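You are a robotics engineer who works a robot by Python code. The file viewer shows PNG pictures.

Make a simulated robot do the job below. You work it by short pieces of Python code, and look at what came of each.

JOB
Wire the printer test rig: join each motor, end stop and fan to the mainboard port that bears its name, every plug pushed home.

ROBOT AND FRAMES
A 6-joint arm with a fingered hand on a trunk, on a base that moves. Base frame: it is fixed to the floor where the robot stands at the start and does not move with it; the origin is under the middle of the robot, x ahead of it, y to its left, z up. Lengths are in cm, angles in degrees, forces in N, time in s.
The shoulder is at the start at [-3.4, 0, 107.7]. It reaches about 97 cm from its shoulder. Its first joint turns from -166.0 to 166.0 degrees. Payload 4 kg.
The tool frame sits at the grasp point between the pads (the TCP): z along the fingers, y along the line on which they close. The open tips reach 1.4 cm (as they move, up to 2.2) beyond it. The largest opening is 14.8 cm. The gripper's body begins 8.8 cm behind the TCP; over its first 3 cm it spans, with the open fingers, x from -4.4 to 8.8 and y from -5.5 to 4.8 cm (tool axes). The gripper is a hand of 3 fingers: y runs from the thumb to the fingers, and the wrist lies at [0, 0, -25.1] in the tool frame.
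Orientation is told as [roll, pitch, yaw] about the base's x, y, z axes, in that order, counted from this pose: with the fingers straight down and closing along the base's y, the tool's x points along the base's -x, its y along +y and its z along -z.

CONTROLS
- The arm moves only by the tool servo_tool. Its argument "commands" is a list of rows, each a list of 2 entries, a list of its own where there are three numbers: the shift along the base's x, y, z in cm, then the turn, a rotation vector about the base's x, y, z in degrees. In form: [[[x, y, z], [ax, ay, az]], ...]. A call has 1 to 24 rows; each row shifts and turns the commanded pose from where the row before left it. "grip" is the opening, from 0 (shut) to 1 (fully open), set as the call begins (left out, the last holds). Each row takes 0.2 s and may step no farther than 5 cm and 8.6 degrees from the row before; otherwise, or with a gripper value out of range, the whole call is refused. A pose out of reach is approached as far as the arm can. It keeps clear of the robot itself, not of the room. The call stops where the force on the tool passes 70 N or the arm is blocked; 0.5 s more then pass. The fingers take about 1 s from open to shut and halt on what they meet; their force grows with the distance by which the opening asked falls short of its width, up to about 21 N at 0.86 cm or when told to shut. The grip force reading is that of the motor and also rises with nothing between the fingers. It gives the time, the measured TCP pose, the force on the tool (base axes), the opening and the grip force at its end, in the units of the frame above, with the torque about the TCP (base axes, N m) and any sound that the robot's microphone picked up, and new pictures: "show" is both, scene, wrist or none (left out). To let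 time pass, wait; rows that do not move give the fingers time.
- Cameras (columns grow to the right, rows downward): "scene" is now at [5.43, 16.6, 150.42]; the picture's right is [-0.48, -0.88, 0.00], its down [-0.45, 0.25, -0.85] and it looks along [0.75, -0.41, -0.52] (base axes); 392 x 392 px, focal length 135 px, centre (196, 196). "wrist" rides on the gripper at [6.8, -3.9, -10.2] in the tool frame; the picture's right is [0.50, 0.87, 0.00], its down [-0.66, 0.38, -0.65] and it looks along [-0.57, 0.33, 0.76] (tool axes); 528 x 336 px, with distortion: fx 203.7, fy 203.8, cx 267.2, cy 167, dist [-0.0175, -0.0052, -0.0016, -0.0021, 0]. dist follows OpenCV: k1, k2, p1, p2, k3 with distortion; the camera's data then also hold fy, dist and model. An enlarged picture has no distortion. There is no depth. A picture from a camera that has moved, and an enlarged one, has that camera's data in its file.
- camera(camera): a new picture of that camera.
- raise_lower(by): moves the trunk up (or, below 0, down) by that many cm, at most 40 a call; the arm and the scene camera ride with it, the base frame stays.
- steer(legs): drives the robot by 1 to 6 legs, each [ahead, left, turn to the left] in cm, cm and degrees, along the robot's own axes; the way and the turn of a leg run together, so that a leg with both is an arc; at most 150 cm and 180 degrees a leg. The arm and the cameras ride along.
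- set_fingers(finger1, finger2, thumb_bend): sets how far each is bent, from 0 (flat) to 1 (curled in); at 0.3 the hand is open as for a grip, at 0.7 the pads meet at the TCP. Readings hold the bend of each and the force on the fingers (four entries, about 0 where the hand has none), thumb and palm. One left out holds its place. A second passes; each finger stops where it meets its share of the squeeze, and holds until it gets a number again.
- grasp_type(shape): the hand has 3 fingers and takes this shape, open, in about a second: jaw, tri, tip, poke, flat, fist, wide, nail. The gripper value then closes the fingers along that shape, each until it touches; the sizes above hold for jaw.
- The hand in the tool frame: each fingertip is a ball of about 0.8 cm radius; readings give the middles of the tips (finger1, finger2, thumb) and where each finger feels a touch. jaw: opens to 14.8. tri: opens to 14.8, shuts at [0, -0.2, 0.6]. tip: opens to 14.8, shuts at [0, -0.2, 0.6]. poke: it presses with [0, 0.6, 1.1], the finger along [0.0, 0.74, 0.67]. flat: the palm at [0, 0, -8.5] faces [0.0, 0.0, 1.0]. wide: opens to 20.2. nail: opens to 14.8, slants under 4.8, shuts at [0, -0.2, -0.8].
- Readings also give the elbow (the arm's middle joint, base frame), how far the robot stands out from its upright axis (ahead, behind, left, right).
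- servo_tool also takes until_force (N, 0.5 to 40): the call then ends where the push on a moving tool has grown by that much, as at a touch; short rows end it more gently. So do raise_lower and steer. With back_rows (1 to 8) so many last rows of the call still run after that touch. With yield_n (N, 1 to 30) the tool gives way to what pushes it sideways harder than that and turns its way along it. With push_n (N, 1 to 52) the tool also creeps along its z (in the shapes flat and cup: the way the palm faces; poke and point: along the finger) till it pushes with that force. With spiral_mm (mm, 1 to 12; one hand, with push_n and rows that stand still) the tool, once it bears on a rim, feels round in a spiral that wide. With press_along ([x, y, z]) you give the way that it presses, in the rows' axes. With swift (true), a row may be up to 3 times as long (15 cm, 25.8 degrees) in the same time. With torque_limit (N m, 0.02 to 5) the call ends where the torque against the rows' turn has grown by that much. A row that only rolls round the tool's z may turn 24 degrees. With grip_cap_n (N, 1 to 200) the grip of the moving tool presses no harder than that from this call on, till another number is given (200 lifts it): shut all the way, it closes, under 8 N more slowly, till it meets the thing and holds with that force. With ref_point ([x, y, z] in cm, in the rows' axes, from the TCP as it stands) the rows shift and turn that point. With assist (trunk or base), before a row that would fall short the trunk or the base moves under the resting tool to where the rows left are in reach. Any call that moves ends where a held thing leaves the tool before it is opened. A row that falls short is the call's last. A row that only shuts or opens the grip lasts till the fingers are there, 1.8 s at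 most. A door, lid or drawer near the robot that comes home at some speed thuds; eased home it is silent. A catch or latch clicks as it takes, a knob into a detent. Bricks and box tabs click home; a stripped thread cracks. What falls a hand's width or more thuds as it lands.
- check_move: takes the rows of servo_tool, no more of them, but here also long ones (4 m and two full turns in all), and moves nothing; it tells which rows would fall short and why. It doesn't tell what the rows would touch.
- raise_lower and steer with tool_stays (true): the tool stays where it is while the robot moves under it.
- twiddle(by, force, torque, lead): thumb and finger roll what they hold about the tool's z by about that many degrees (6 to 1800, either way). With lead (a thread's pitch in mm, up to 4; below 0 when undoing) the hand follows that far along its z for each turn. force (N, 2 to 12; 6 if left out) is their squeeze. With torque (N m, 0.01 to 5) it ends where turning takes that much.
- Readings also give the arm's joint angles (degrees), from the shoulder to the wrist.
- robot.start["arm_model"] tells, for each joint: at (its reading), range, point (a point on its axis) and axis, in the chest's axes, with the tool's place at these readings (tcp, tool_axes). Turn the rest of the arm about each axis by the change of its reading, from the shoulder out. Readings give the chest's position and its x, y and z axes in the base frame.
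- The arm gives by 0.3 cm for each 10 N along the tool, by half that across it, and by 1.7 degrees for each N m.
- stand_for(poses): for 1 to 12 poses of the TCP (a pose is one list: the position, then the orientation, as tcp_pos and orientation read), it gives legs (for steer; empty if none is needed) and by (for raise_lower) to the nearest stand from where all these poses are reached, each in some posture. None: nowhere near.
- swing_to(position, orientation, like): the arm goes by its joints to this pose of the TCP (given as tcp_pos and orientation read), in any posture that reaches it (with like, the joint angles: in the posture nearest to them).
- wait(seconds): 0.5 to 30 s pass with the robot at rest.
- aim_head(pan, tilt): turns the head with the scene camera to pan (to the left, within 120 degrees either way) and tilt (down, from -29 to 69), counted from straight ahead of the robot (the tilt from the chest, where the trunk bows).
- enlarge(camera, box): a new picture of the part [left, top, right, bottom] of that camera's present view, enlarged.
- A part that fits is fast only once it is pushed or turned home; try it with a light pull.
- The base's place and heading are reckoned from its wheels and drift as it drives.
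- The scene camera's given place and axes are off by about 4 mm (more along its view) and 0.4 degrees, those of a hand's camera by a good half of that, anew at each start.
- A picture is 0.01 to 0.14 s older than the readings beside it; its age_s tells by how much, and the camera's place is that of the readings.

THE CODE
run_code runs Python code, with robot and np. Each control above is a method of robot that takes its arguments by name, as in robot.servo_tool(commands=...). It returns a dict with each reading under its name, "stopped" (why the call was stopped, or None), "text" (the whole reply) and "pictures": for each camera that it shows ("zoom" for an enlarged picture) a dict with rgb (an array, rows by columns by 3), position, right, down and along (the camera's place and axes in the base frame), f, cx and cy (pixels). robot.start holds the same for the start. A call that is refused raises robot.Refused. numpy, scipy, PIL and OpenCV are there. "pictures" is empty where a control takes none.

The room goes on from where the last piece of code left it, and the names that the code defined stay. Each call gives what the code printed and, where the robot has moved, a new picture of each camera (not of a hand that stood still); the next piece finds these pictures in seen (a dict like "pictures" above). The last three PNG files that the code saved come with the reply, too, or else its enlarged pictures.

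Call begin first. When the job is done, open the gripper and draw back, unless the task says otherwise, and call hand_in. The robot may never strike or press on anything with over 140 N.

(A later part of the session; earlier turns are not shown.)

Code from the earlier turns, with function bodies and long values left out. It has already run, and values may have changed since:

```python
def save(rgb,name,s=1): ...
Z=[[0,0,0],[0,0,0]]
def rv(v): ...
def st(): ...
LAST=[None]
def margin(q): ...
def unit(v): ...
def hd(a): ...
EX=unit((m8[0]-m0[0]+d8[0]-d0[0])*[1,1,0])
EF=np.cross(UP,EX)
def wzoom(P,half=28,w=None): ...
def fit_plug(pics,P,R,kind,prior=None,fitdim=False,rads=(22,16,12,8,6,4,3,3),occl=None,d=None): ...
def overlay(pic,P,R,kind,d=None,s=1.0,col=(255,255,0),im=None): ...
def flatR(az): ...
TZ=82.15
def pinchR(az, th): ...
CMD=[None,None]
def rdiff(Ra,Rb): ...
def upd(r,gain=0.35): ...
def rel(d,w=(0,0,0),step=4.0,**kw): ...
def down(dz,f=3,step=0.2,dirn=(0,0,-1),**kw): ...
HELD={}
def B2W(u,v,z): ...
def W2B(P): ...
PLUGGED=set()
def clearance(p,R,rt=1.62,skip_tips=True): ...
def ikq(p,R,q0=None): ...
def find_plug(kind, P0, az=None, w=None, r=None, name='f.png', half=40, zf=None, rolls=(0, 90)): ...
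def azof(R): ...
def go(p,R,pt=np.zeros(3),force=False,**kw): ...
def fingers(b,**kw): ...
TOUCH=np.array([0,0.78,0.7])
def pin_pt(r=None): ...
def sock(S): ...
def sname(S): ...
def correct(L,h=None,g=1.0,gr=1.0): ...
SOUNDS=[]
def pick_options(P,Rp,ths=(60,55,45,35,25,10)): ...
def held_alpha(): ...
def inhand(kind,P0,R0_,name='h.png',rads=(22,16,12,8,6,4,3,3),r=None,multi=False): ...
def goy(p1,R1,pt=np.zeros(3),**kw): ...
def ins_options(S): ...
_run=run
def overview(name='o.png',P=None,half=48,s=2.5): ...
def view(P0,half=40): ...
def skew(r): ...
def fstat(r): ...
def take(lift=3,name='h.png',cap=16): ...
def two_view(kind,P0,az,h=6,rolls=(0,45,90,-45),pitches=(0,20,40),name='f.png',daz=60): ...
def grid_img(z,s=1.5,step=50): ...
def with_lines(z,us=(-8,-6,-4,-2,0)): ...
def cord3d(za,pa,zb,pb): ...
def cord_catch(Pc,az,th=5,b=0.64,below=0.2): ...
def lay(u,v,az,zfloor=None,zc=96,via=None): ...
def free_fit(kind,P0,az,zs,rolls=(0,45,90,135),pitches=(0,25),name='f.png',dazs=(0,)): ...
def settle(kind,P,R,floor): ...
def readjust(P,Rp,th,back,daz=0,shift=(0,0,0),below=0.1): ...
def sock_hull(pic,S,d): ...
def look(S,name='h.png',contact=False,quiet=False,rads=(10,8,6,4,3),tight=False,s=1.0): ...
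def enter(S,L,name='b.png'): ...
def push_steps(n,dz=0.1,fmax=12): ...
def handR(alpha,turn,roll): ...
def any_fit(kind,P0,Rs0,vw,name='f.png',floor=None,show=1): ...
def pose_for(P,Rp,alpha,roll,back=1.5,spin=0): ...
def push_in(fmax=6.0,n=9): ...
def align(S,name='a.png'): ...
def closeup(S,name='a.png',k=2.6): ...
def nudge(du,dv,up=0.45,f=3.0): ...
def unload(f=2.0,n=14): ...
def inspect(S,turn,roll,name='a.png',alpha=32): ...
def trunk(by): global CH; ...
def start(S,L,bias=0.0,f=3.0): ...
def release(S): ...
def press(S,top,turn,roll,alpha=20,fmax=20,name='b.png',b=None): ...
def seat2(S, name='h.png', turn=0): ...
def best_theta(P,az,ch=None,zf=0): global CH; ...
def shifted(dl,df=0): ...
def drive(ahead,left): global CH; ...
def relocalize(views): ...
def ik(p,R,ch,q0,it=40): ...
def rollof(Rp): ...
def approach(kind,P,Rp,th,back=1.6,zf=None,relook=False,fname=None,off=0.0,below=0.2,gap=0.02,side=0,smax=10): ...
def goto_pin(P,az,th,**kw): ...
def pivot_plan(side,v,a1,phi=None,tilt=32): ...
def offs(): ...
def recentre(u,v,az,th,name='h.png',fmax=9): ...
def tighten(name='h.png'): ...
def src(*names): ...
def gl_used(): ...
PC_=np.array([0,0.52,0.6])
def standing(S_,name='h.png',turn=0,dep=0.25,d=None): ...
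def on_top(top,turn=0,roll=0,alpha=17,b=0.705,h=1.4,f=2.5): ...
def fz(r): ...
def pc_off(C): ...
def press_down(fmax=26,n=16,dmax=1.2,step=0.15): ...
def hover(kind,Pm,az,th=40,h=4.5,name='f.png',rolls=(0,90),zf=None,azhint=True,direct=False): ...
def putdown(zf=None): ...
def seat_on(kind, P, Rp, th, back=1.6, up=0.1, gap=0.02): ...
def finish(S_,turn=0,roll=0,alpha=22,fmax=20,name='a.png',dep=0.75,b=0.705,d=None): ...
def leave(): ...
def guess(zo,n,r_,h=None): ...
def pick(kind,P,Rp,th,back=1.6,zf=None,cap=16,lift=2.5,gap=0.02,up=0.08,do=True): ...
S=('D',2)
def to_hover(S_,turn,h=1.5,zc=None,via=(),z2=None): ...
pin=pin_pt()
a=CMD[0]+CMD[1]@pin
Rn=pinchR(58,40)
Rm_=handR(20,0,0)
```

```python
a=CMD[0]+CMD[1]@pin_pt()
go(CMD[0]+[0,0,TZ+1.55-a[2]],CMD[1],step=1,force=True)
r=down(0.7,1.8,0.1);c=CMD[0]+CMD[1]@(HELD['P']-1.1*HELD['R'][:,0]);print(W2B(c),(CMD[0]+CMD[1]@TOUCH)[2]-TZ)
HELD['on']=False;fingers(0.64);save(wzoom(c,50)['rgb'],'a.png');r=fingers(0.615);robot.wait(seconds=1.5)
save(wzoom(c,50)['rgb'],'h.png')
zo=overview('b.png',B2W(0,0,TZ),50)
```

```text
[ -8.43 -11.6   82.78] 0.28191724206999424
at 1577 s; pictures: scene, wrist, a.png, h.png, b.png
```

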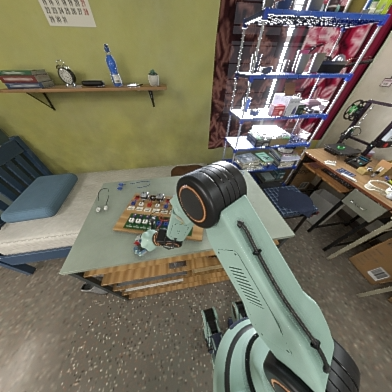

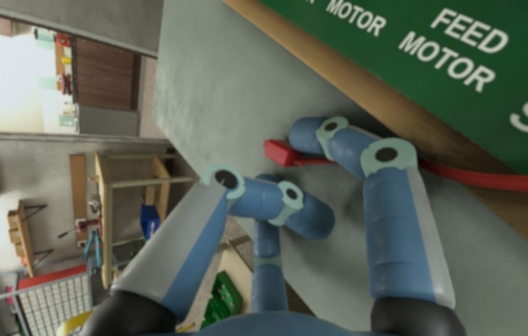

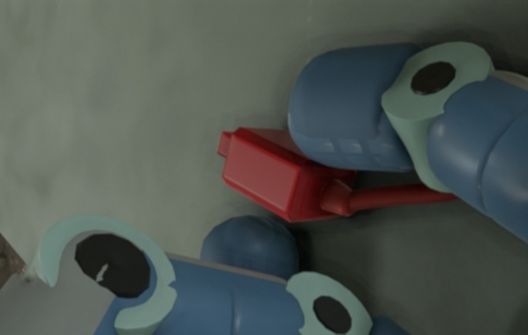

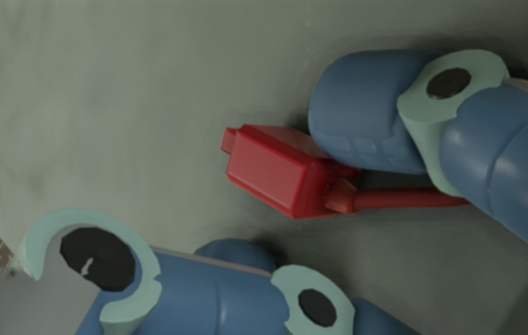

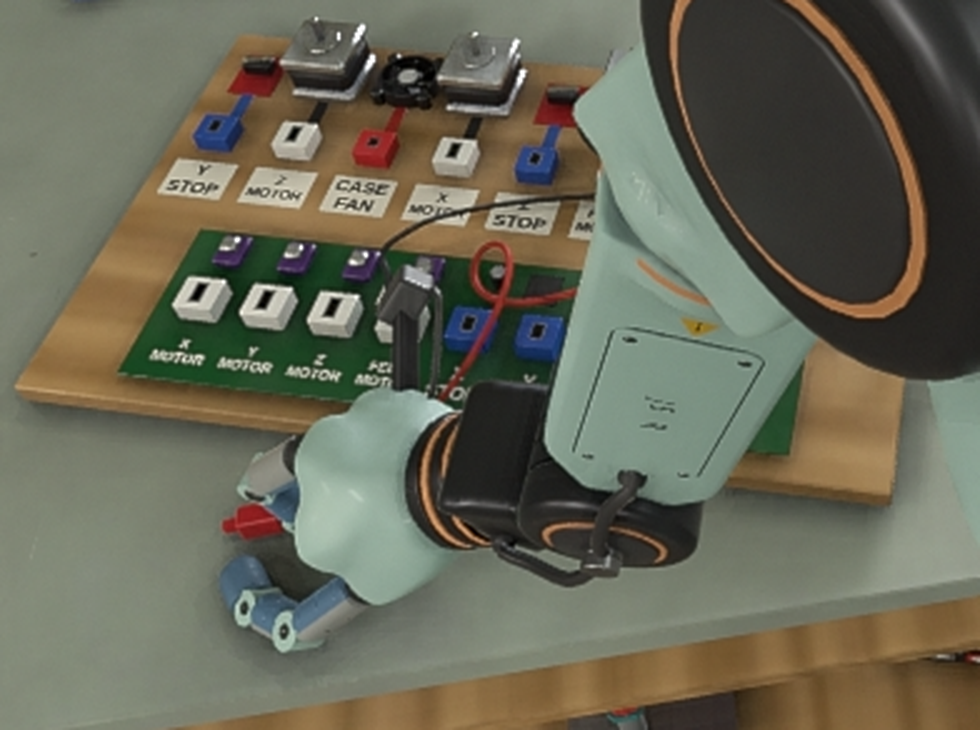

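```python
r=st();print(r['finger forces'],fz(r),r['fingertips'],TOUCH,pin_pt())
rel([0,0,0.5],step=0.25,gain=0)
Pp,Rp=find_plug('r',c-1.0*hd(58),75,rolls=(0,))
print(W2B(Pp),Rp.T@(CMD[0]+CMD[1]@TOUCH-Pp))
```

```text
[9.3, 4.5, 0.1, 0.0, 0.0, 0.0] [ 0.62  2.69 14.17] [[2.03, 1.08, 0.46], [-2.56, 1.08, 0.38], [-0.02, 2.81, -3.78]] [0.   0.78 0.7 ] [-0.27  1.1   0.5 ]
plug mid [61.01  3.6  83.05] az 81.3 pitch 2.1 roll -0.2 [(44.0, 45, 67)]
[ -8.48 -11.33  83.09] [-0.81  0.32 -0.13]
at 1581 s; pictures: scene, wrist, f.png
```

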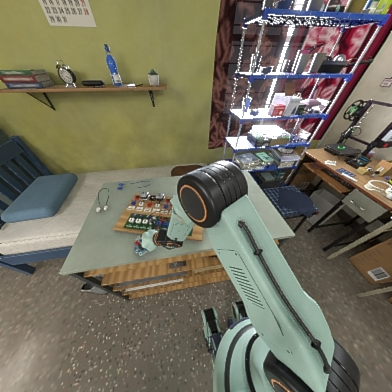

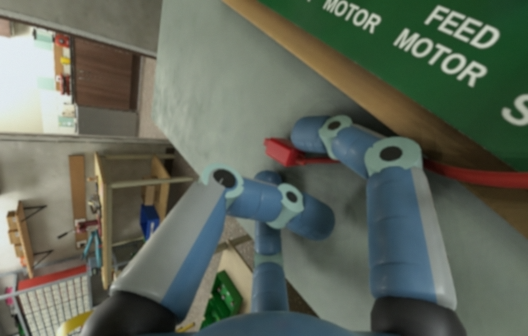

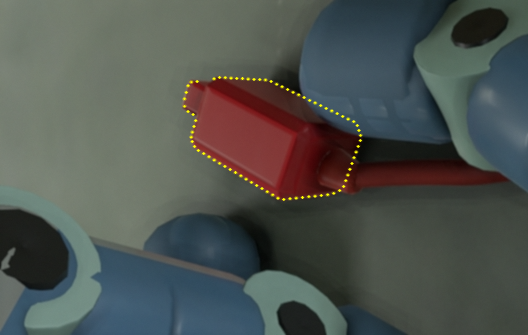

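```python
rel([0,0,1.2],step=0.4)
Pp,Rp=find_plug('r',Pp-1.1*Rp[:,0],81,rolls=(0,))
pick_options(Pp,Rp,ths=(50,45,40,35,30))
```

```text
plug mid [60.51  3.55 83.06] az 59.2 pitch -0.8 roll -0.7 [(48.0, 52, 71)]
50 (array([-32.,  35., 116., 128.,  32.,  17.]), 31) (1.14, 0.75)
45 (array([-33.,  34., 114., 121.,  24.,  25.]), 33) (1.37, 0.93)
40 (array([-34.,  33., 111., 108.,  18.,  39.]), 36) (1.54, 1.1)
35 (array([-36.,  33., 108.,  84.,  14.,  65.]), 39) (1.7, 1.27)
30 (array([-37.,  33., 105.,  50.,  13.,  99.]), 42) (1.78, 1.42)
at 1583 s; pictures: scene, wrist, f.png
```

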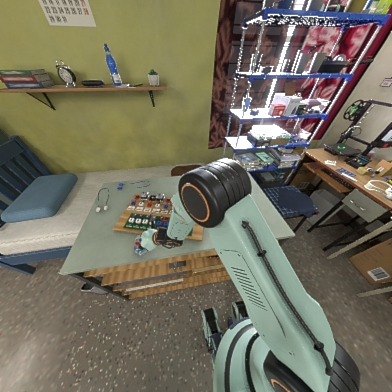

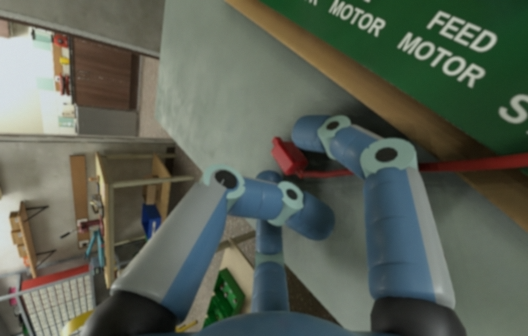

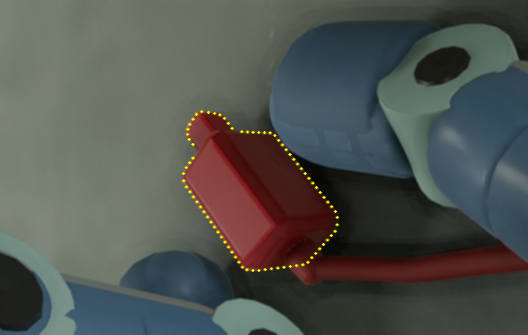

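```python
seat_on('r',Pp,Rp,55,back=1.5,up=0.0)
P2,R2=find_plug('r',Pp-1.1*Rp[:,0],azof(Rp),rolls=(0,));print(R2.T@(CMD[0]+CMD[1]@TOUCH-P2))
```

```text
touch in plug [-1.35  0.05  0.03] z 83.1 [[1.82, 1.03, 0.57], [-1.74, 1.07, 0.61]]
plug mid [60.34  3.44 83.16] az 56.1 pitch 0.7 roll 0.4 [(48.0, 51, 71)]
[-1.19  0.01 -0.03]
at 1591 s; pictures: scene, wrist, f.png
```

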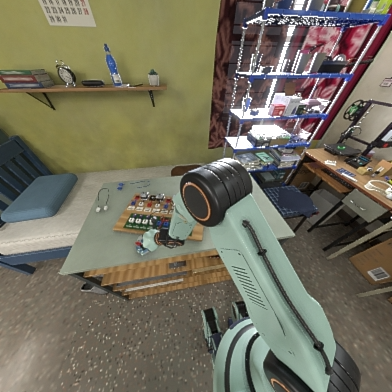

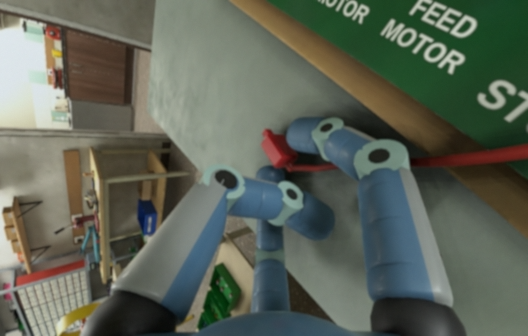

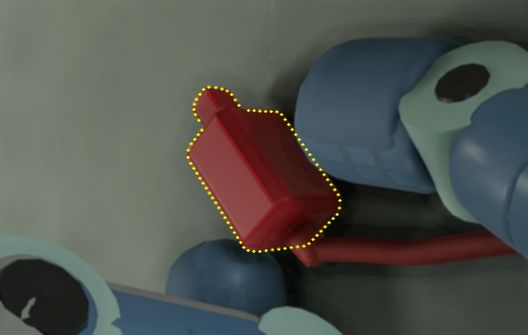

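```python
rel([0,0,0.12],gain=0);rel(-0.28*hd(57),gain=0);rel([0,0,-0.12],gain=0)
take(lift=2.5)
tighten()
ins_options(S)
```

```text
b 0.670 [[1.25, 0.21, 0.44], [-1.15, 0.26, 0.53]] [6.4, 6.4]
in hand alpha 37.2 off [-0.   1.5 -2. ] pinch in plug [-1.5   0.04  0.25] [(47.0, 55, 96)] N [6.4, 6.4]
skew (-0.05, -0.09)
1601.5 skew (-0.02, -0.02) [[1.17, 0.11, 0.32], [-1.17, 0.13, 0.34]] [9.0, 8.9] [0.7, 0.7]
in hand alpha 39.0 off [ 0.   0.9 -2. ] pinch in plug [-1.59  0.05  0.22] [(48.0, 55, 96)] N [9.0, 9.0]
0 (array([-39.,  57.,  52., -52.,  52.,  87.]), 50) (1.17, 5.75) thumb side [-0.  -0.8]
180 None (1.17, 5.75) thumb side [0.  0.8]
at 1602 s; pictures: scene, wrist, h.png
```

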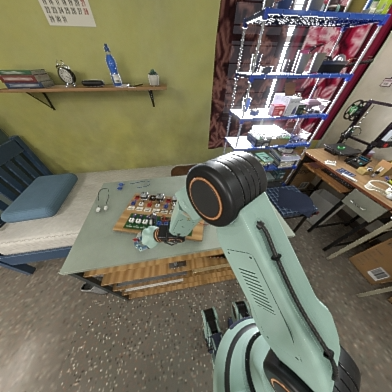

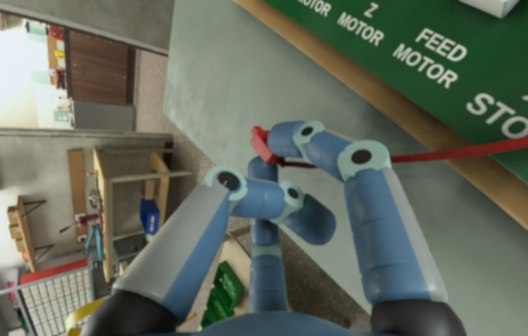

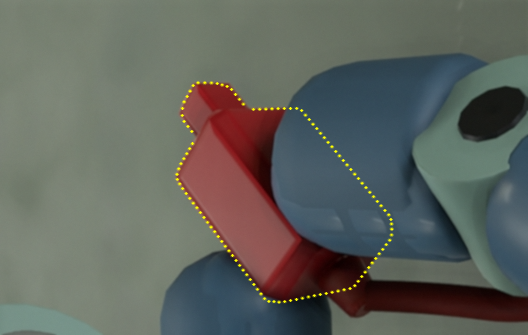

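```python
r=to_hover(S,0,zc=96,via=[B2W(-7,-3,100)],z2=96)
L=align(S,'h.png');print(skew(LAST[0]))
z=start(S,L)
```

```text
in hand alpha 39.6 off [ 0.   0.8 -2.3] pinch in plug [-1.63  0.04  0.23] [(47.0, 55, 95)] N [9.0, 9.0]
tip-slot [0.11 0.37 1.48] rot [0.3 0.3 0.1] alpha 39.4 plug (39.0, 44, 75) slots [(32, 36), (36, 36), (36, 36)] init 0.93 shift [-0.21  0.23 -0.  ]
tip-slot [-0.01  0.06  0.57] rot [ 0.  -0.4 -0.1] alpha 39.2 plug (30.0, 33, 75) slots [(35, 36), (36, 36), (1, 8)] init 0.90 shift [-0.2   0.28  0.06]
(-0.02, -0.02)
push [(87.88, 0.1), (87.82, 0.3), (87.86, 0.9), (87.78, 1.5), (87.72, 2.9), (87.68, 4.2)] F uv [0.1 0.3] skew (0.11, -0.04) [9.0, 9.4]
hand went beyond the rim level by 0.39
at 1628 s; pictures: scene, wrist, h.png, a.png
```

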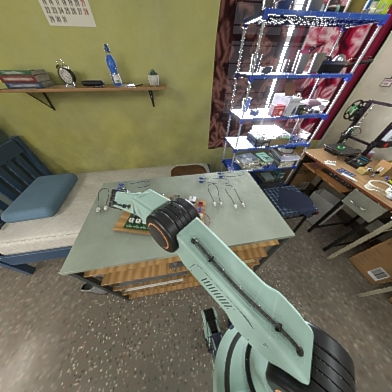

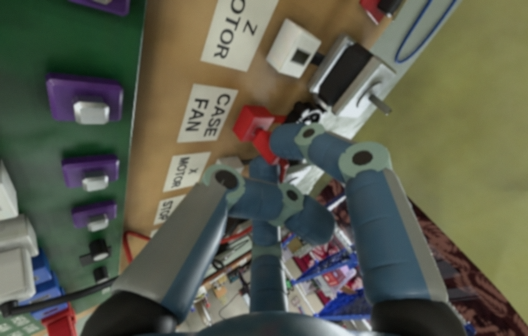

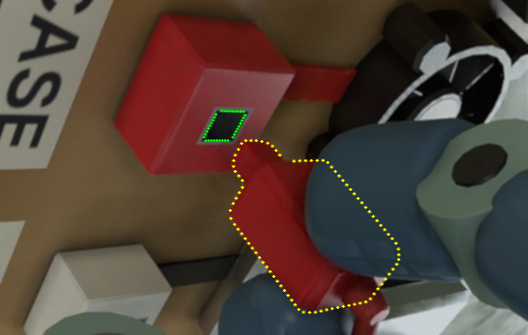

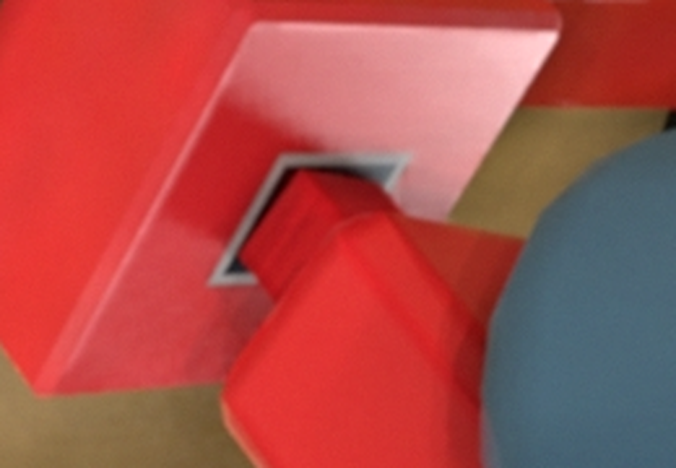

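```python
unload(1.0);rel([0,0,0.6],gain=0)
inhand('r',HELD['P'],HELD['R'],None,multi=True);print(skew(LAST[0]))
L=look(S,'h.png',s=1.5)
```

```text
in hand alpha 40.7 off [ 0.  -4.8  6.1] pinch in plug [-1.64  0.05  0.32] [(46.0, 51, 94)] N [7.8, 7.8]
(-0.03, 0.04)
tip-slot [0.01 0.04 0.41] rot [ -2.4   1.4 -10.5] alpha 41.5 plug (28.0, 29, 76) slots [(32, 32), (36, 36), (2, 8)] init 0.90 shift [-0.29  0.28  0.05]
at 1631 s; pictures: scene, wrist, h.png
```

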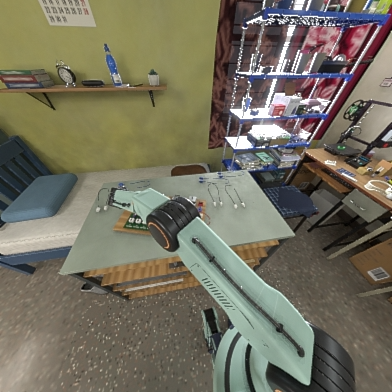

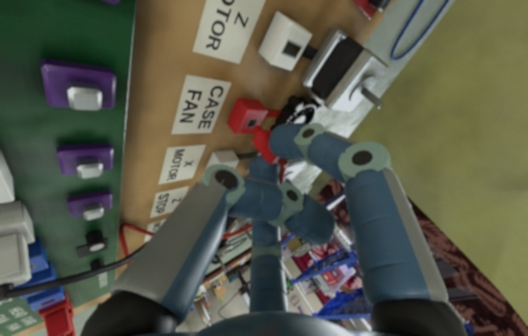

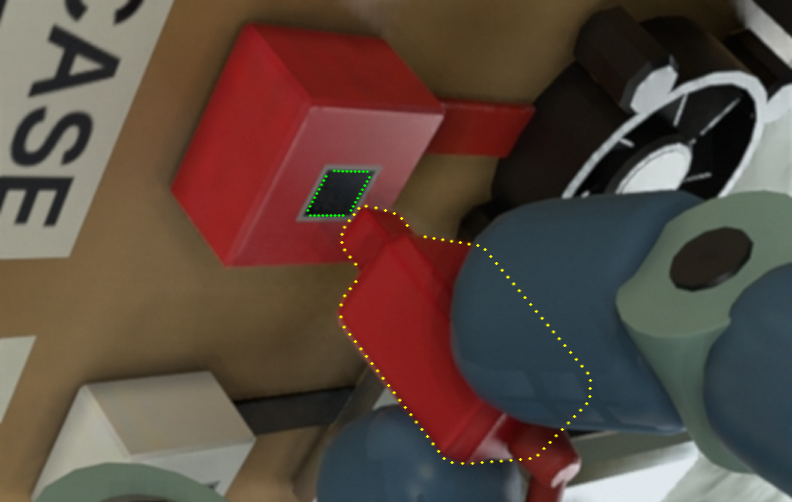

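```python
rel([0,0,1.0],gain=0);tighten(None)
L=align(S,'h.png');print(skew(LAST[0]))
L['e']=L['e']+0.08*EF
r=correct(L,L['e'][2],g=0.9,gr=0.5);h=L['e'][2]
r=down(max(h-0.1,0.1),2.5,0.08);print(skew(r),r['finger forces'][:2])
z=closeup(S,'b.png')
r=push_in(1.8,6);z=closeup(S)
```

```text
1632.5 skew (-0.05, 0.09) [[0.97, 0.09, 0.28], [-1.01, 0.14, 0.19]] [9.2, 9.2] [0.7, 0.71]
in hand alpha 42.1 off [-0.  -3.9  4.1] pinch in plug [-1.7   0.12  0.37] [(49.0, 54, 95)] N [9.2, 9.2]
tip-slot [ 0.04 -0.06  1.44] rot [-2.8  0.3 -7.8] alpha 42.0 plug (41.0, 44, 76) slots [(36, 36), (36, 36), (36, 36)] init 0.93 shift [-0.22  0.29 -0.04]
tip-slot [-0.   -0.03  0.48] rot [-0.5  0.6 -0.2] alpha 42.4 plug (27.0, 31, 77) slots [(14, 19), (36, 36), (0, 5)] init 0.52 shift [-0.29  0.22 -0.02]
(-0.05, 0.09)
(-0.05, 0.09) [9.1, 9.3]
push [(88.13, -0.0), (87.91, 0.2), (87.81, -0.2), (87.73, -0.5), (87.68, 1.5), (87.62, 2.9)] F uv [1.6 0.3] skew (-0.03, 0.11) [9.3, 11.0]
at 1643 s; pictures: scene, wrist, h.png, b.png, a.png
```

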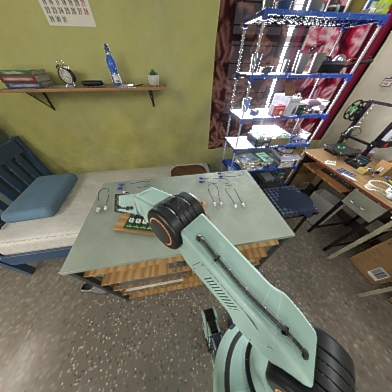

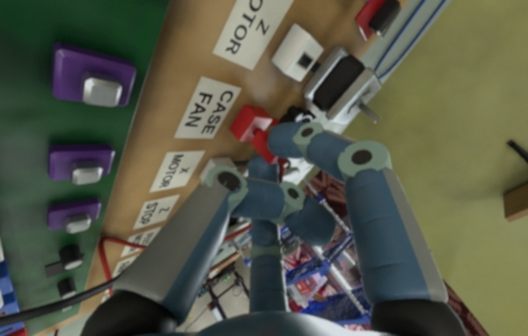

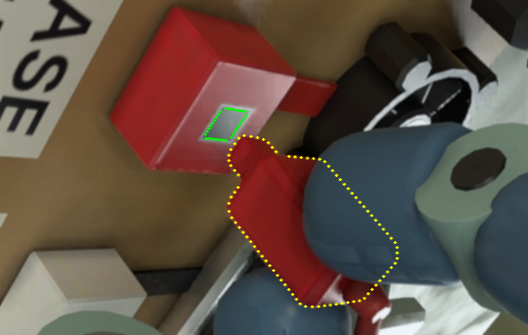

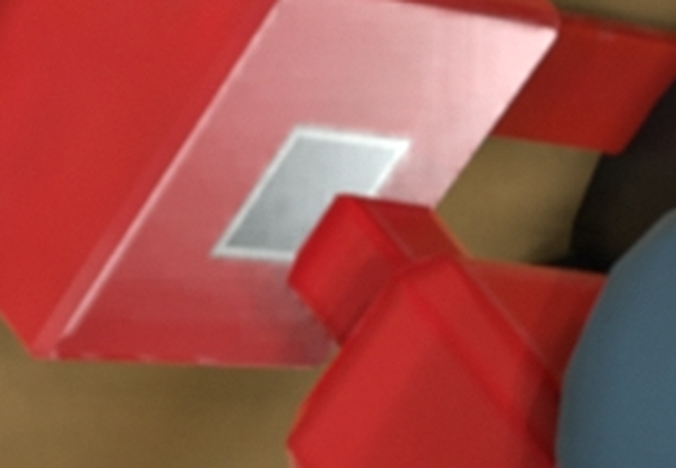

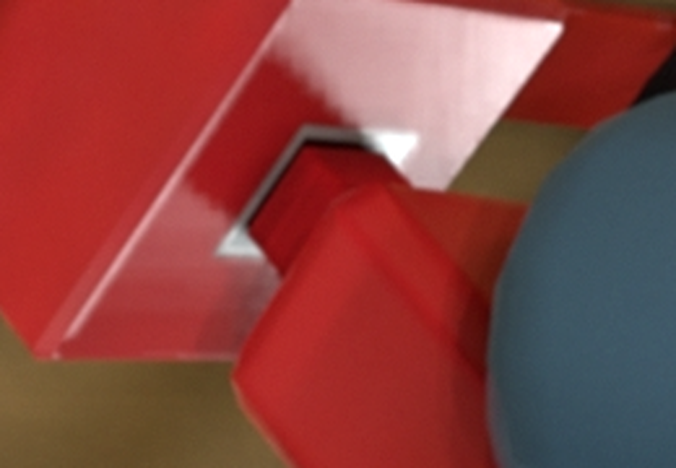

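```python
def push2(fmax=10.5,n=14,stop_after_snap=3):
    # push on; give way sideways a little; go on through drops of the force
    log=[];ns=len(SOUNDS);k=0;lat=np.zeros(3)
    for i in range(n):
        r=_run([[list(lat+[0,0,-0.1]),[0,0,0]],Z,Z,Z],gain=0);F=fz(r);log.append((r['tcp_pos'][2],round(float(F[2]),1)))
        fu=F@EX;lat=EX*np.clip(0.02*fu,-0.04,0.04) if abs(fu)>1.0 else np.zeros(3)
        if len(SOUNDS)>ns:k+=1
        if F[2]>fmax or r['stopped'] or abs(skew(r)[0])>0.45 or k>stop_after_snap or min(r['finger forces'][:2])<4:break
    print('push',log,'F uv',np.round([F@EX,F@EF],1),'skew',skew(r),r['finger forces'][:2],'snap' if k else 'no snap');return k>0
ok=push2(7.5,7);z=closeup(S)
```

```text
push [(87.58, 3.7), (87.54, 3.8), (87.49, 5.1), (87.58, 5.5), (87.42, 6.2), (87.37, 7.8)] F uv [ 0.5 -0.7] skew (0.05, 0.04) [10.5, 11.7] no snap
at 1649 s; pictures: scene, wrist, a.png
```

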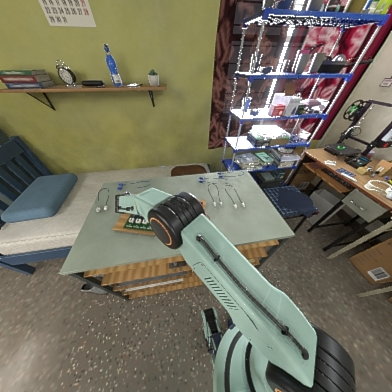

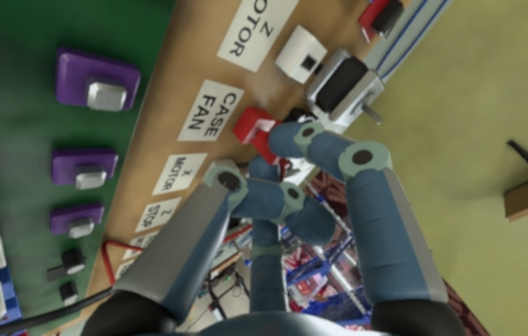

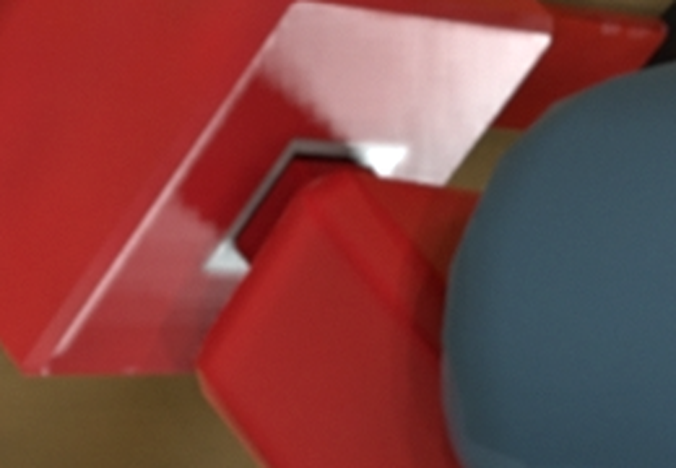

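```python
ok=push2(11,10);z=closeup(S)
```

```text
push [(87.33, 8.9), (87.28, 9.7), (86.86, 5.3), (86.84, 7.0), (86.82, 7.8), (86.81, 8.6), (86.76, 8.8), (86.48, 8.8), (86.56, 9.3), (86.37, 8.8)] F uv [ 0.4 -1.4] skew (0.03, 0.17) [10.6, 11.0] no snap
at 1659 s; pictures: scene, wrist, a.png
```

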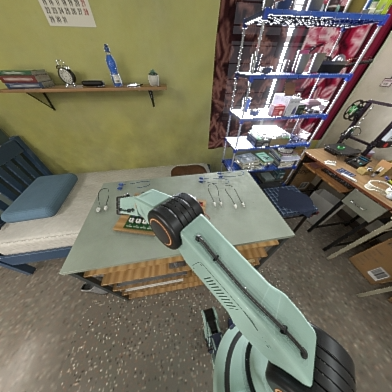

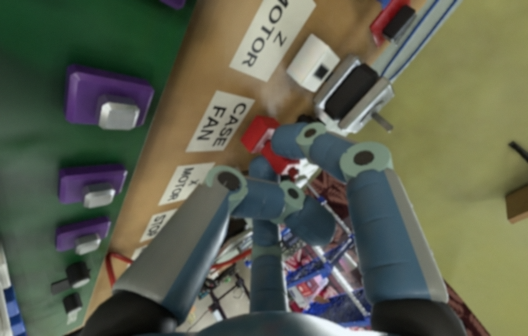

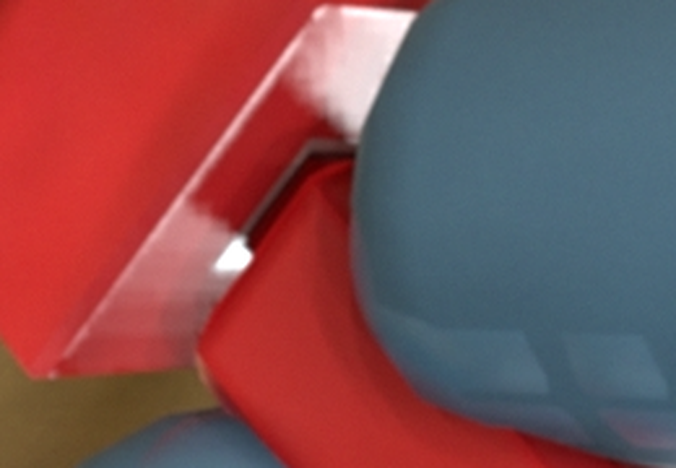

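```python
top=release(S)
a=CMD[0]+CMD[1]@PC_
go(np.r_[a[:2],sock(S)[2]+4.4]-CMD[1]@PC_,CMD[1],PC_,step=0.5,force=True,until_force=3)
Rt=handR(24,0,0);a=CMD[0]+CMD[1]@PC_;go(a-0.8*EF+[0,0,0.6]-Rt@PC_,Rt,PC_,astep=3,force=True,until_force=3)
Pp,Rp,top,Cs=standing(S,dep=0.35)
```

```text
shift [-0.2   0.24  0.05] [(36, 36), (36, 36), (32, 36)]
depth 0.50 rot [1.4 1.4 0.1] top uvz [ 0.08 -0.08  2.52] [(31.0, 38, 63)]
at 1668 s; pictures: scene, wrist, h.png
```

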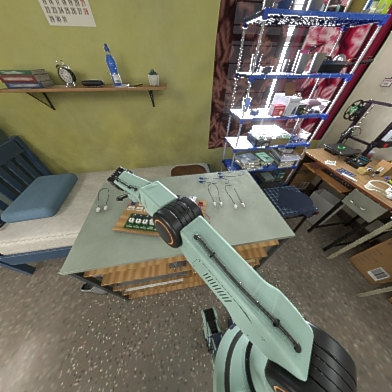

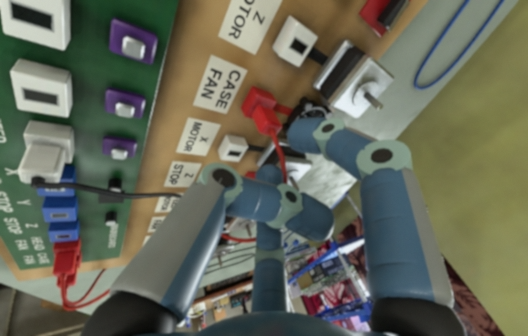

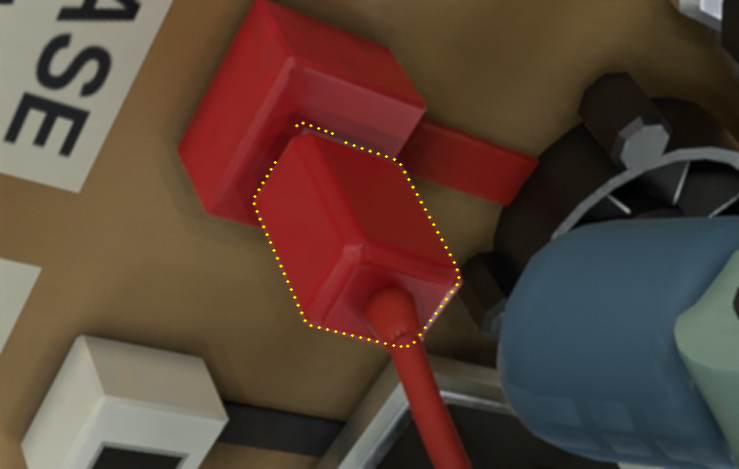

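```python
def press_top(S_,top,turn=0,roll=0,alpha=24,fmax=22,b=0.705,name='a.png'):
    PLUGGED.add(S_)
    r=on_top(top,turn,roll,alpha,b=b)
    save(wzoom(top-[0,0,0.9],36)['rgb'],'b.png')
    r=press_down(fmax,dmax=1.1);print(pc_off(top))
    unload(3.0);r=fingers(0.61);CMD[0]=None;upd(r)
    rel([0,0,0.8],step=0.3)
    inspect(S_,turn,roll,name,alpha=min(40,alpha+14))
press_top(S,Cs+[0,0,2.55])
```

```text
[[0.77, 0.38, 0.62], [-0.81, 0.36, 0.62]] [0.1, 0.0]
touch True PC-top [-0.02 -0.13  0.76] [0.2, -0.3, 2.4] [[0.77, 0.38, 0.62], [-0.81, 0.36, 0.62]] [0.0, 0.0]
  [ heard: snap ]
[(0.06, 3.2), (0.19, 4.0), (0.42, 3.5), (0.38, 4.4), (0.43, 5.3), (0.57, 6.9), (0.59, 9.5), (0.73, 8.1), (0.79, 10.2), (0.77, 11.1), (0.78, 12.1), (0.81, 14.8), (0.96, 17.0), (0.97, 18.8), (1.01, 21.5), (1.1, 23.8)] Fuv [-1.4 -4. ] [[0.87, 0.58, 0.71], [-0.99, 0.58, 0.81]] [16.2, 16.7]
[-0.21  0.06 -0.33]
at 1701 s; pictures: scene, wrist, b.png, a.png
```

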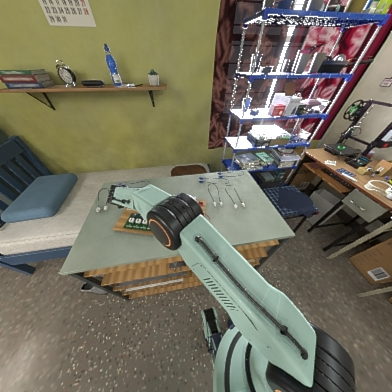

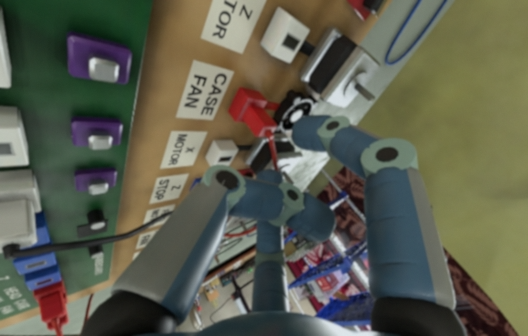

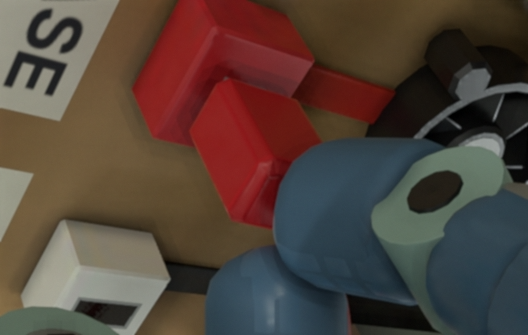

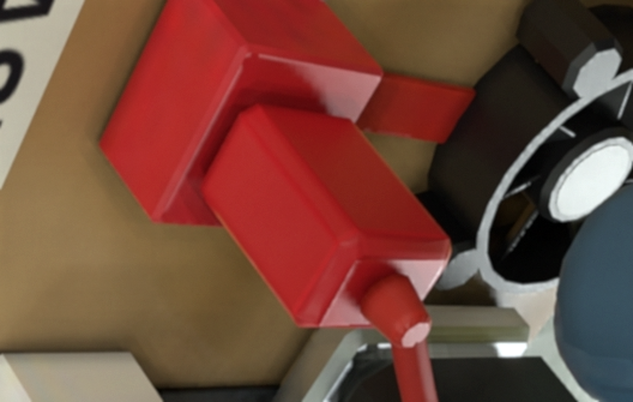

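```python
def park():
    a=CMD[0].copy()
    if a[2]<103:
        t=unit((np.array([50,-45,0])-a)*[1,1,0])
        try: go([a[0],a[1],103],CMD[1])
        except RuntimeError: go(np.r_[a[:2],103]+6*t,CMD[1])
    return goy([50,-45,108],pinchR(150,0),step=3.5)
leave()
zo=overview('a.png',B2W(14,10,TZ),62)
```

```text
at 1711 s; pictures: scene, wrist, a.png
```

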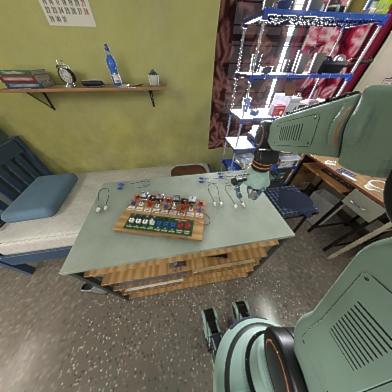

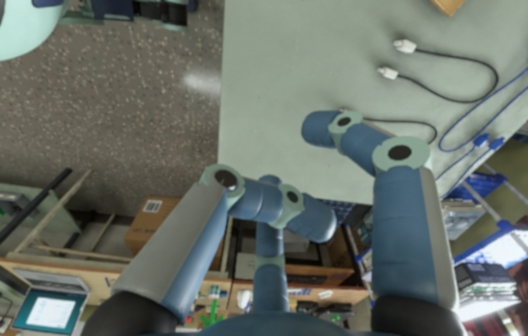

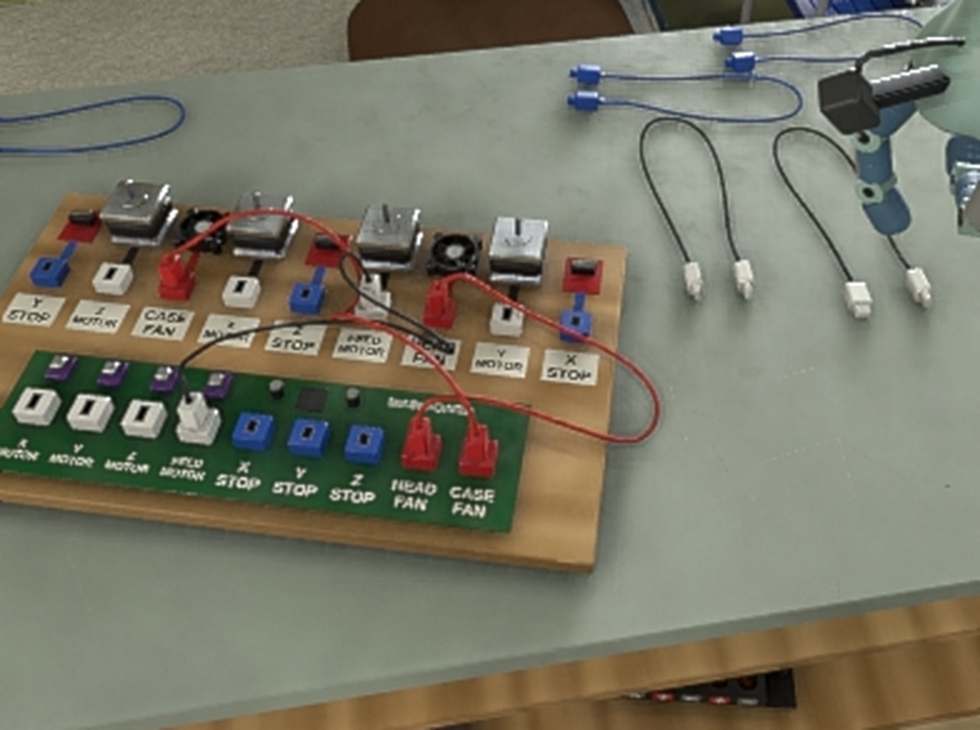

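```python
Pm,az=guess(zo,(697,301),(689,262))
Pm2,az2=guess(zo,(748,299),(738,261))
pick_options(Pm+1.1*hd(az),flatR(az),ths=(50,40,30,25,20,10))
```

```text
guess [ 71.48 -42.96  82.85] [28.86 20.01 82.85] 163
guess [ 70.25 -46.81  82.85] [32.85 20.71 82.85] 164
50 None (0.57, 0.53)
40 None (0.58, 0.88)
30 None (0.76, 1.2)
25 None (0.89, 1.35)
20 (array([ 3., 67., 25.,  2., 98.,  4.]), 17) (1.04, 1.48)
10 (array([ 2., 53., 54.,  1., 73.,  4.]), 42) (1.23, 1.7)
at 1711 s; pictures: none, as the robot has not moved
```

```python
Pp,Rp=hover('w',Pm,az,th=10,h=4.0)
```

```text
plug mid [ 70.96 -43.5   83.28] az 163.2 pitch 3.6 roll 13.0 [(62.0, 62, 62)]
at 1716 s; pictures: scene, wrist, f.png
```

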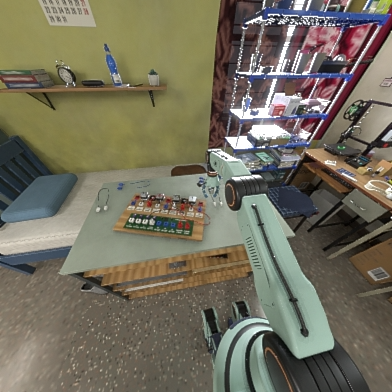

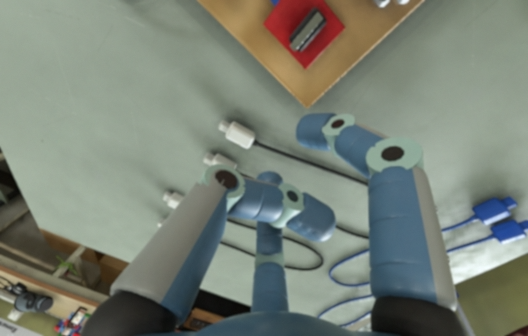

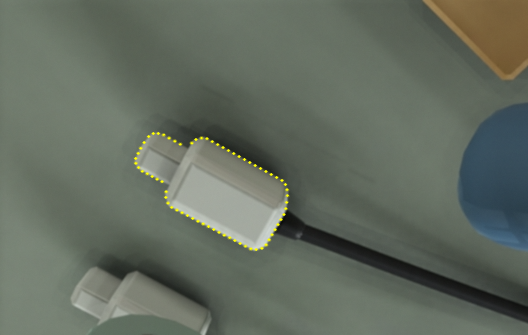

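```python
def setdown(name='f.png',zf=None):
    # lower the held plug till it touches, open the fingers while rising so that they do not press the table
    zf=TZ if zf is None else zf
    pin=pin_pt();a=CMD[0]+CMD[1]@pin
    go(np.r_[a[:2],zf+1.75]-CMD[1]@pin,CMD[1],pin,step=1.2,force=True)
    r=down(0.95,1.5,0.1);Rw=CMD[1]@HELD['R'];c=CMD[0]+CMD[1]@(HELD['P']-1.1*HELD['R'][:,0]);lean=np.sqrt(max(0,1-CMD[1][2,2]**2))
    HELD['on']=False
    rel([0,0,0.1+0.15*lean],gain=0);fingers(0.65 if HELD['roll']==0 else 0.64)
    rel([0,0,0.35*lean+0.05],gain=0);fingers(0.625);rel([0,0,0.8],gain=0,step=0.4);fingers(0.61)
    return c,azof(Rw)
def relay(u,v,az,zc=87.5,th2=56,via=None):
    pin=pin_pt();th=90-held_alpha();R=pinchR(az,th);a=CMD[0]+CMD[1]@pin
    if via is not None: goy(via[0]-pinchR(via[1],th)@pin,pinchR(via[1],th),pin,step=2,astep=5)
    goy(B2W(u,v,zc)-R@pin,R,pin,step=2,astep=5)
    c,a2=setdown();k=HELD['kind']
    rel([0,0,2],step=1)
    return hover(k,np.r_[c[:2],TZ+0.8],a2,th=min(40,th2),h=4,direct=True)
Pp,Rp=pick('w',Pp,Rp,16,back=1.3,lift=1.5)
print(W2B(np.array([56,-45,83.])))
```

```text
touch in plug [-1.35 -0.08  0.04] z 83.28 [[1.79, 0.96, 0.52], [-1.8, 0.95, 0.56]]
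plug mid [ 71.05 -43.45  83.35] az 162.8 pitch 3.8 roll 12.8 [(59.0, 59, 76)]
touch in plug [-1.22  0.06 -0.04]
b 0.670 [[1.15, 0.35, 0.51], [-1.26, 0.28, 0.62]] [5.9, 5.8]
in hand alpha 76.9 off [ 0.   3.5 -1.8] pinch in plug [-1.22  0.16  0.26] [(56.0, 71, 108)] N [6.0, 5.8]
skew (0.07, -0.11)
[37.89  7.26 83.  ]
at 1730 s; pictures: scene, wrist, f.png, h.png
```

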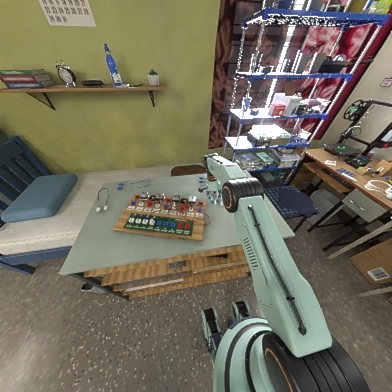

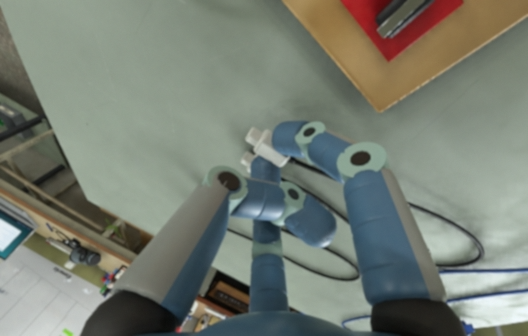

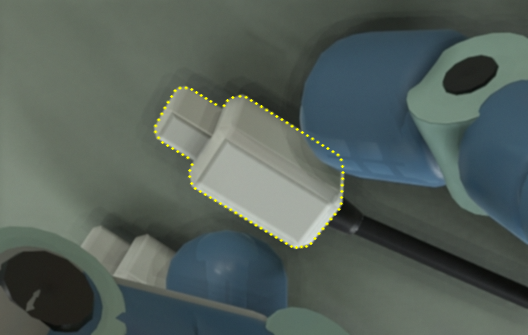

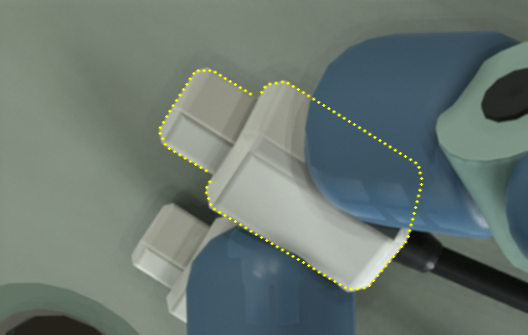

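```python
for u,v in [(35,2),(38,3),(42,5),(33,-2)]:
    C=B2W(u,v,TZ+0.9);print(u,v,C,'edge',round(C[0]-(51+0.186*C[1]),1),[(az,best_theta(C,az)) for az in (165,180,195,210,225)])
```

```text
35 2 [ 52.69 -39.99  83.05] edge 9.1 [(165, 55), (180, 55), (195, 60), (210, 60), (225, 60)]
38 3 [ 52.18 -43.11  83.05] edge 9.2 [(165, 55), (180, 55), (195, 60), (210, 60), (225, 60)]
42 5 [ 52.08 -47.58  83.05] edge 9.9 [(165, 50), (180, 55), (195, 60), (210, 60), (225, 60)]
33 -2 [ 50.09 -36.36  83.05] edge 5.9 [(165, 60), (180, 60), (195, 60), (210, 60), (225, 60)]
at 1730 s; pictures: none, as the robot has not moved
```

```python
Pp,Rp=relay(34,2.5,178,zc=86.5)
pick_options(Pp,Rp,ths=(56,52,48))
```

```text
plug mid [ 53.73 -39.13  83.15] az 177.3 pitch 3.5 roll -1.9 [(52.0, 53, 56)]
56 (array([ -1.,  60.,  57.,  -6., 109.,  -5.]), 6) (3.12, 0.57)
52 (array([ -1.,  57.,  62.,  -5., 104.,  -5.]), 11) (3.24, 0.72)
48 (array([-1., 53., 66., -5., 98., -5.]), 17) (3.39, 0.87)
at 1744 s; pictures: scene, wrist, f.png
```

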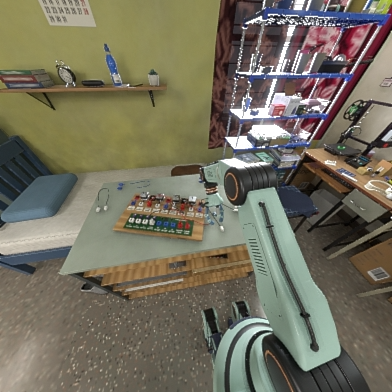

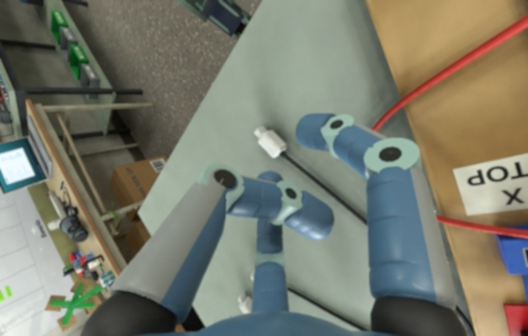

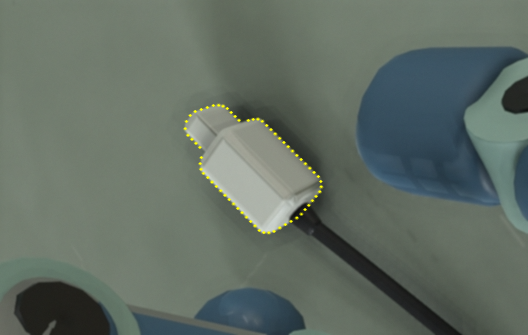

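```python
Pp,Rp=pick('w',Pp,Rp,54,back=1.5,up=-0.03,lift=2)
tighten()
S=('D',7);print(sname(S));ins_options(S)
```

```text
touch in plug [-1.58 -0.04  0.04] z 83.16 [[1.81, 1.0, 0.64], [-1.84, 1.04, 0.58]]
plug mid [ 53.07 -39.14  83.18] az 176.5 pitch 4.6 roll -5.5 [(15.0, 21, 69)]
touch in plug [-2.21 -0.06  0.02]
b 0.670 [[1.14, 0.26, 0.43], [-1.09, 0.33, 0.56]] [6.0, 5.8]
in hand alpha 39.3 off [ 0.  -1.3 -1.1] pinch in plug [-0.99 -0.09  0.27] [(30.0, 41, 97)] N [5.7, 5.9]
skew (-0.07, -0.13)
1762.2 skew (-0.02, -0.11) [[1.22, 0.04, 0.28], [-1.13, 0.06, 0.39]] [8.8, 8.8] [0.7, 0.7]
in hand alpha 55.6 off [ 0.5 -1.3 10.5] pinch in plug [-0.75 -0.13  0.36] [(48.0, 60, 103)] N [8.7, 8.9]
Y MOTOR
0 (array([ -25.,   34.,  117., -125.,   45.,  147.]), 25) (-0.17, 3.64) thumb side [ 0.2 -0.5]
180 None (-1.0, 3.64) thumb side [-0.2  0.5]
at 1763 s; pictures: scene, wrist, f.png, h.png
```

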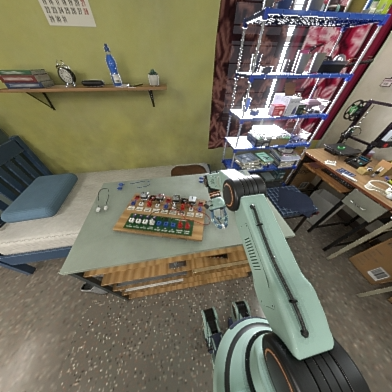

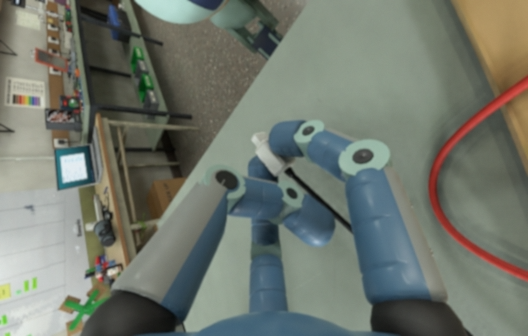

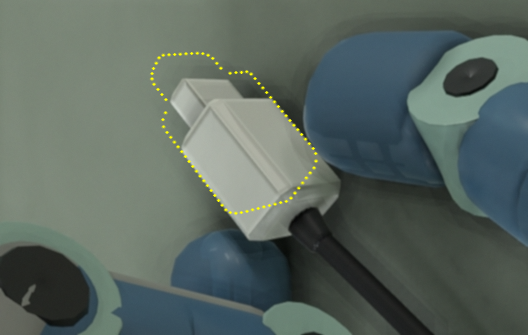

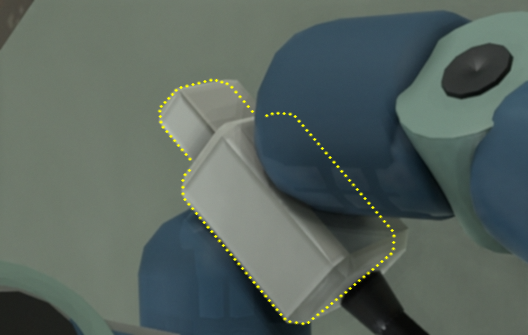

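```python
def refit(kind,P,Rp,zf=None,name='f.png',free=False):
    zf=TZ+0.12 if zf is None else zf
    z,oc=view(P-1.1*Rp[:,0]);P0_,R0_=P.copy(),Rp.copy();ry=unit(P-z['position'])
    def pr(Pn,Rn):
        low=0.8*abs(Rn[2,2])+0.6*abs(Rn[2,1])+0.9*abs(Rn[2,0])
        return np.r_[(Pn-P0_)@ry/0.3 if free else ((Pn-1.1*Rn[:,0])[2]-low-zf)/0.08,rdiff(Rn,R0_)/12]
    fs=[fit_plug([z],P+d,Rp,kind,prior=pr,rads=(22,16,10,7,5,3),occl=oc) for d in (0,0.3*Rp[:,0],-0.3*Rp[:,0])]
    f=max(fs,key=lambda f:f[3][0][0]);q=f[3][0]
    if name:save(overlay(z,f[0],f[1],kind),name)
    print('refit',W2B(f[0]-1.1*f[1][:,0]),'az %.1f'%azof(f[1]),q)
    return f[0],f[1],q[0]>0.5*q[2]
def pick(kind,P,Rp,th,back=1.5,zf=None,cap=16,lift=2.2,gap=0.02,up=0.0,do=True,free=False):
    az=azof(Rp);roll,dr=rollof(Rp);R=rv(hd(az)*np.clip(0.7*dr,-10,10))@pinchR(az,th);G=P-back*Rp[:,0]
    fingers(0.615);goy(G+[0,0,2.6]-R@TOUCH,R,TOUCH)
    seat_on(kind,P,Rp,th,back,up=up+(0.2 if roll else 0),gap=gap)
    P2,R2,good=refit(kind,P,Rp,zf,free=free)
    if not good or np.linalg.norm(P2-P)>0.7: raise RuntimeError('fit poor or moved')
    tp=CMD[0]+CMD[1]@TOUCH;e=P2-back*R2[:,0]-tp;print('touch in plug',R2.T@(tp-P2));e[2]=0
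    if np.linalg.norm(e)>0.18:
        rel([0,0,0.15],gain=0);rel(e,gain=0);rel([0,0,-0.15],gain=0)
    if do:take(lift=lift,cap=cap)
    return P2,R2
Rn=pinchR(178,42);pin=pin_pt();a=CMD[0]+CMD[1]@pin;go(a-Rn@pin,Rn,pin,force=True)
c,a2=setdown();rel([0,0,1.5],step=1)
Pp,Rp=hover('w',np.r_[c[:2],TZ+0.8],a2,th=40,h=4,direct=True)
```

```text
plug mid [ 53.92 -38.99  83.24] az 175.7 pitch 4.1 roll 9.1 [(51.0, 51, 55)]
at 1777 s; pictures: scene, wrist, f.png
```

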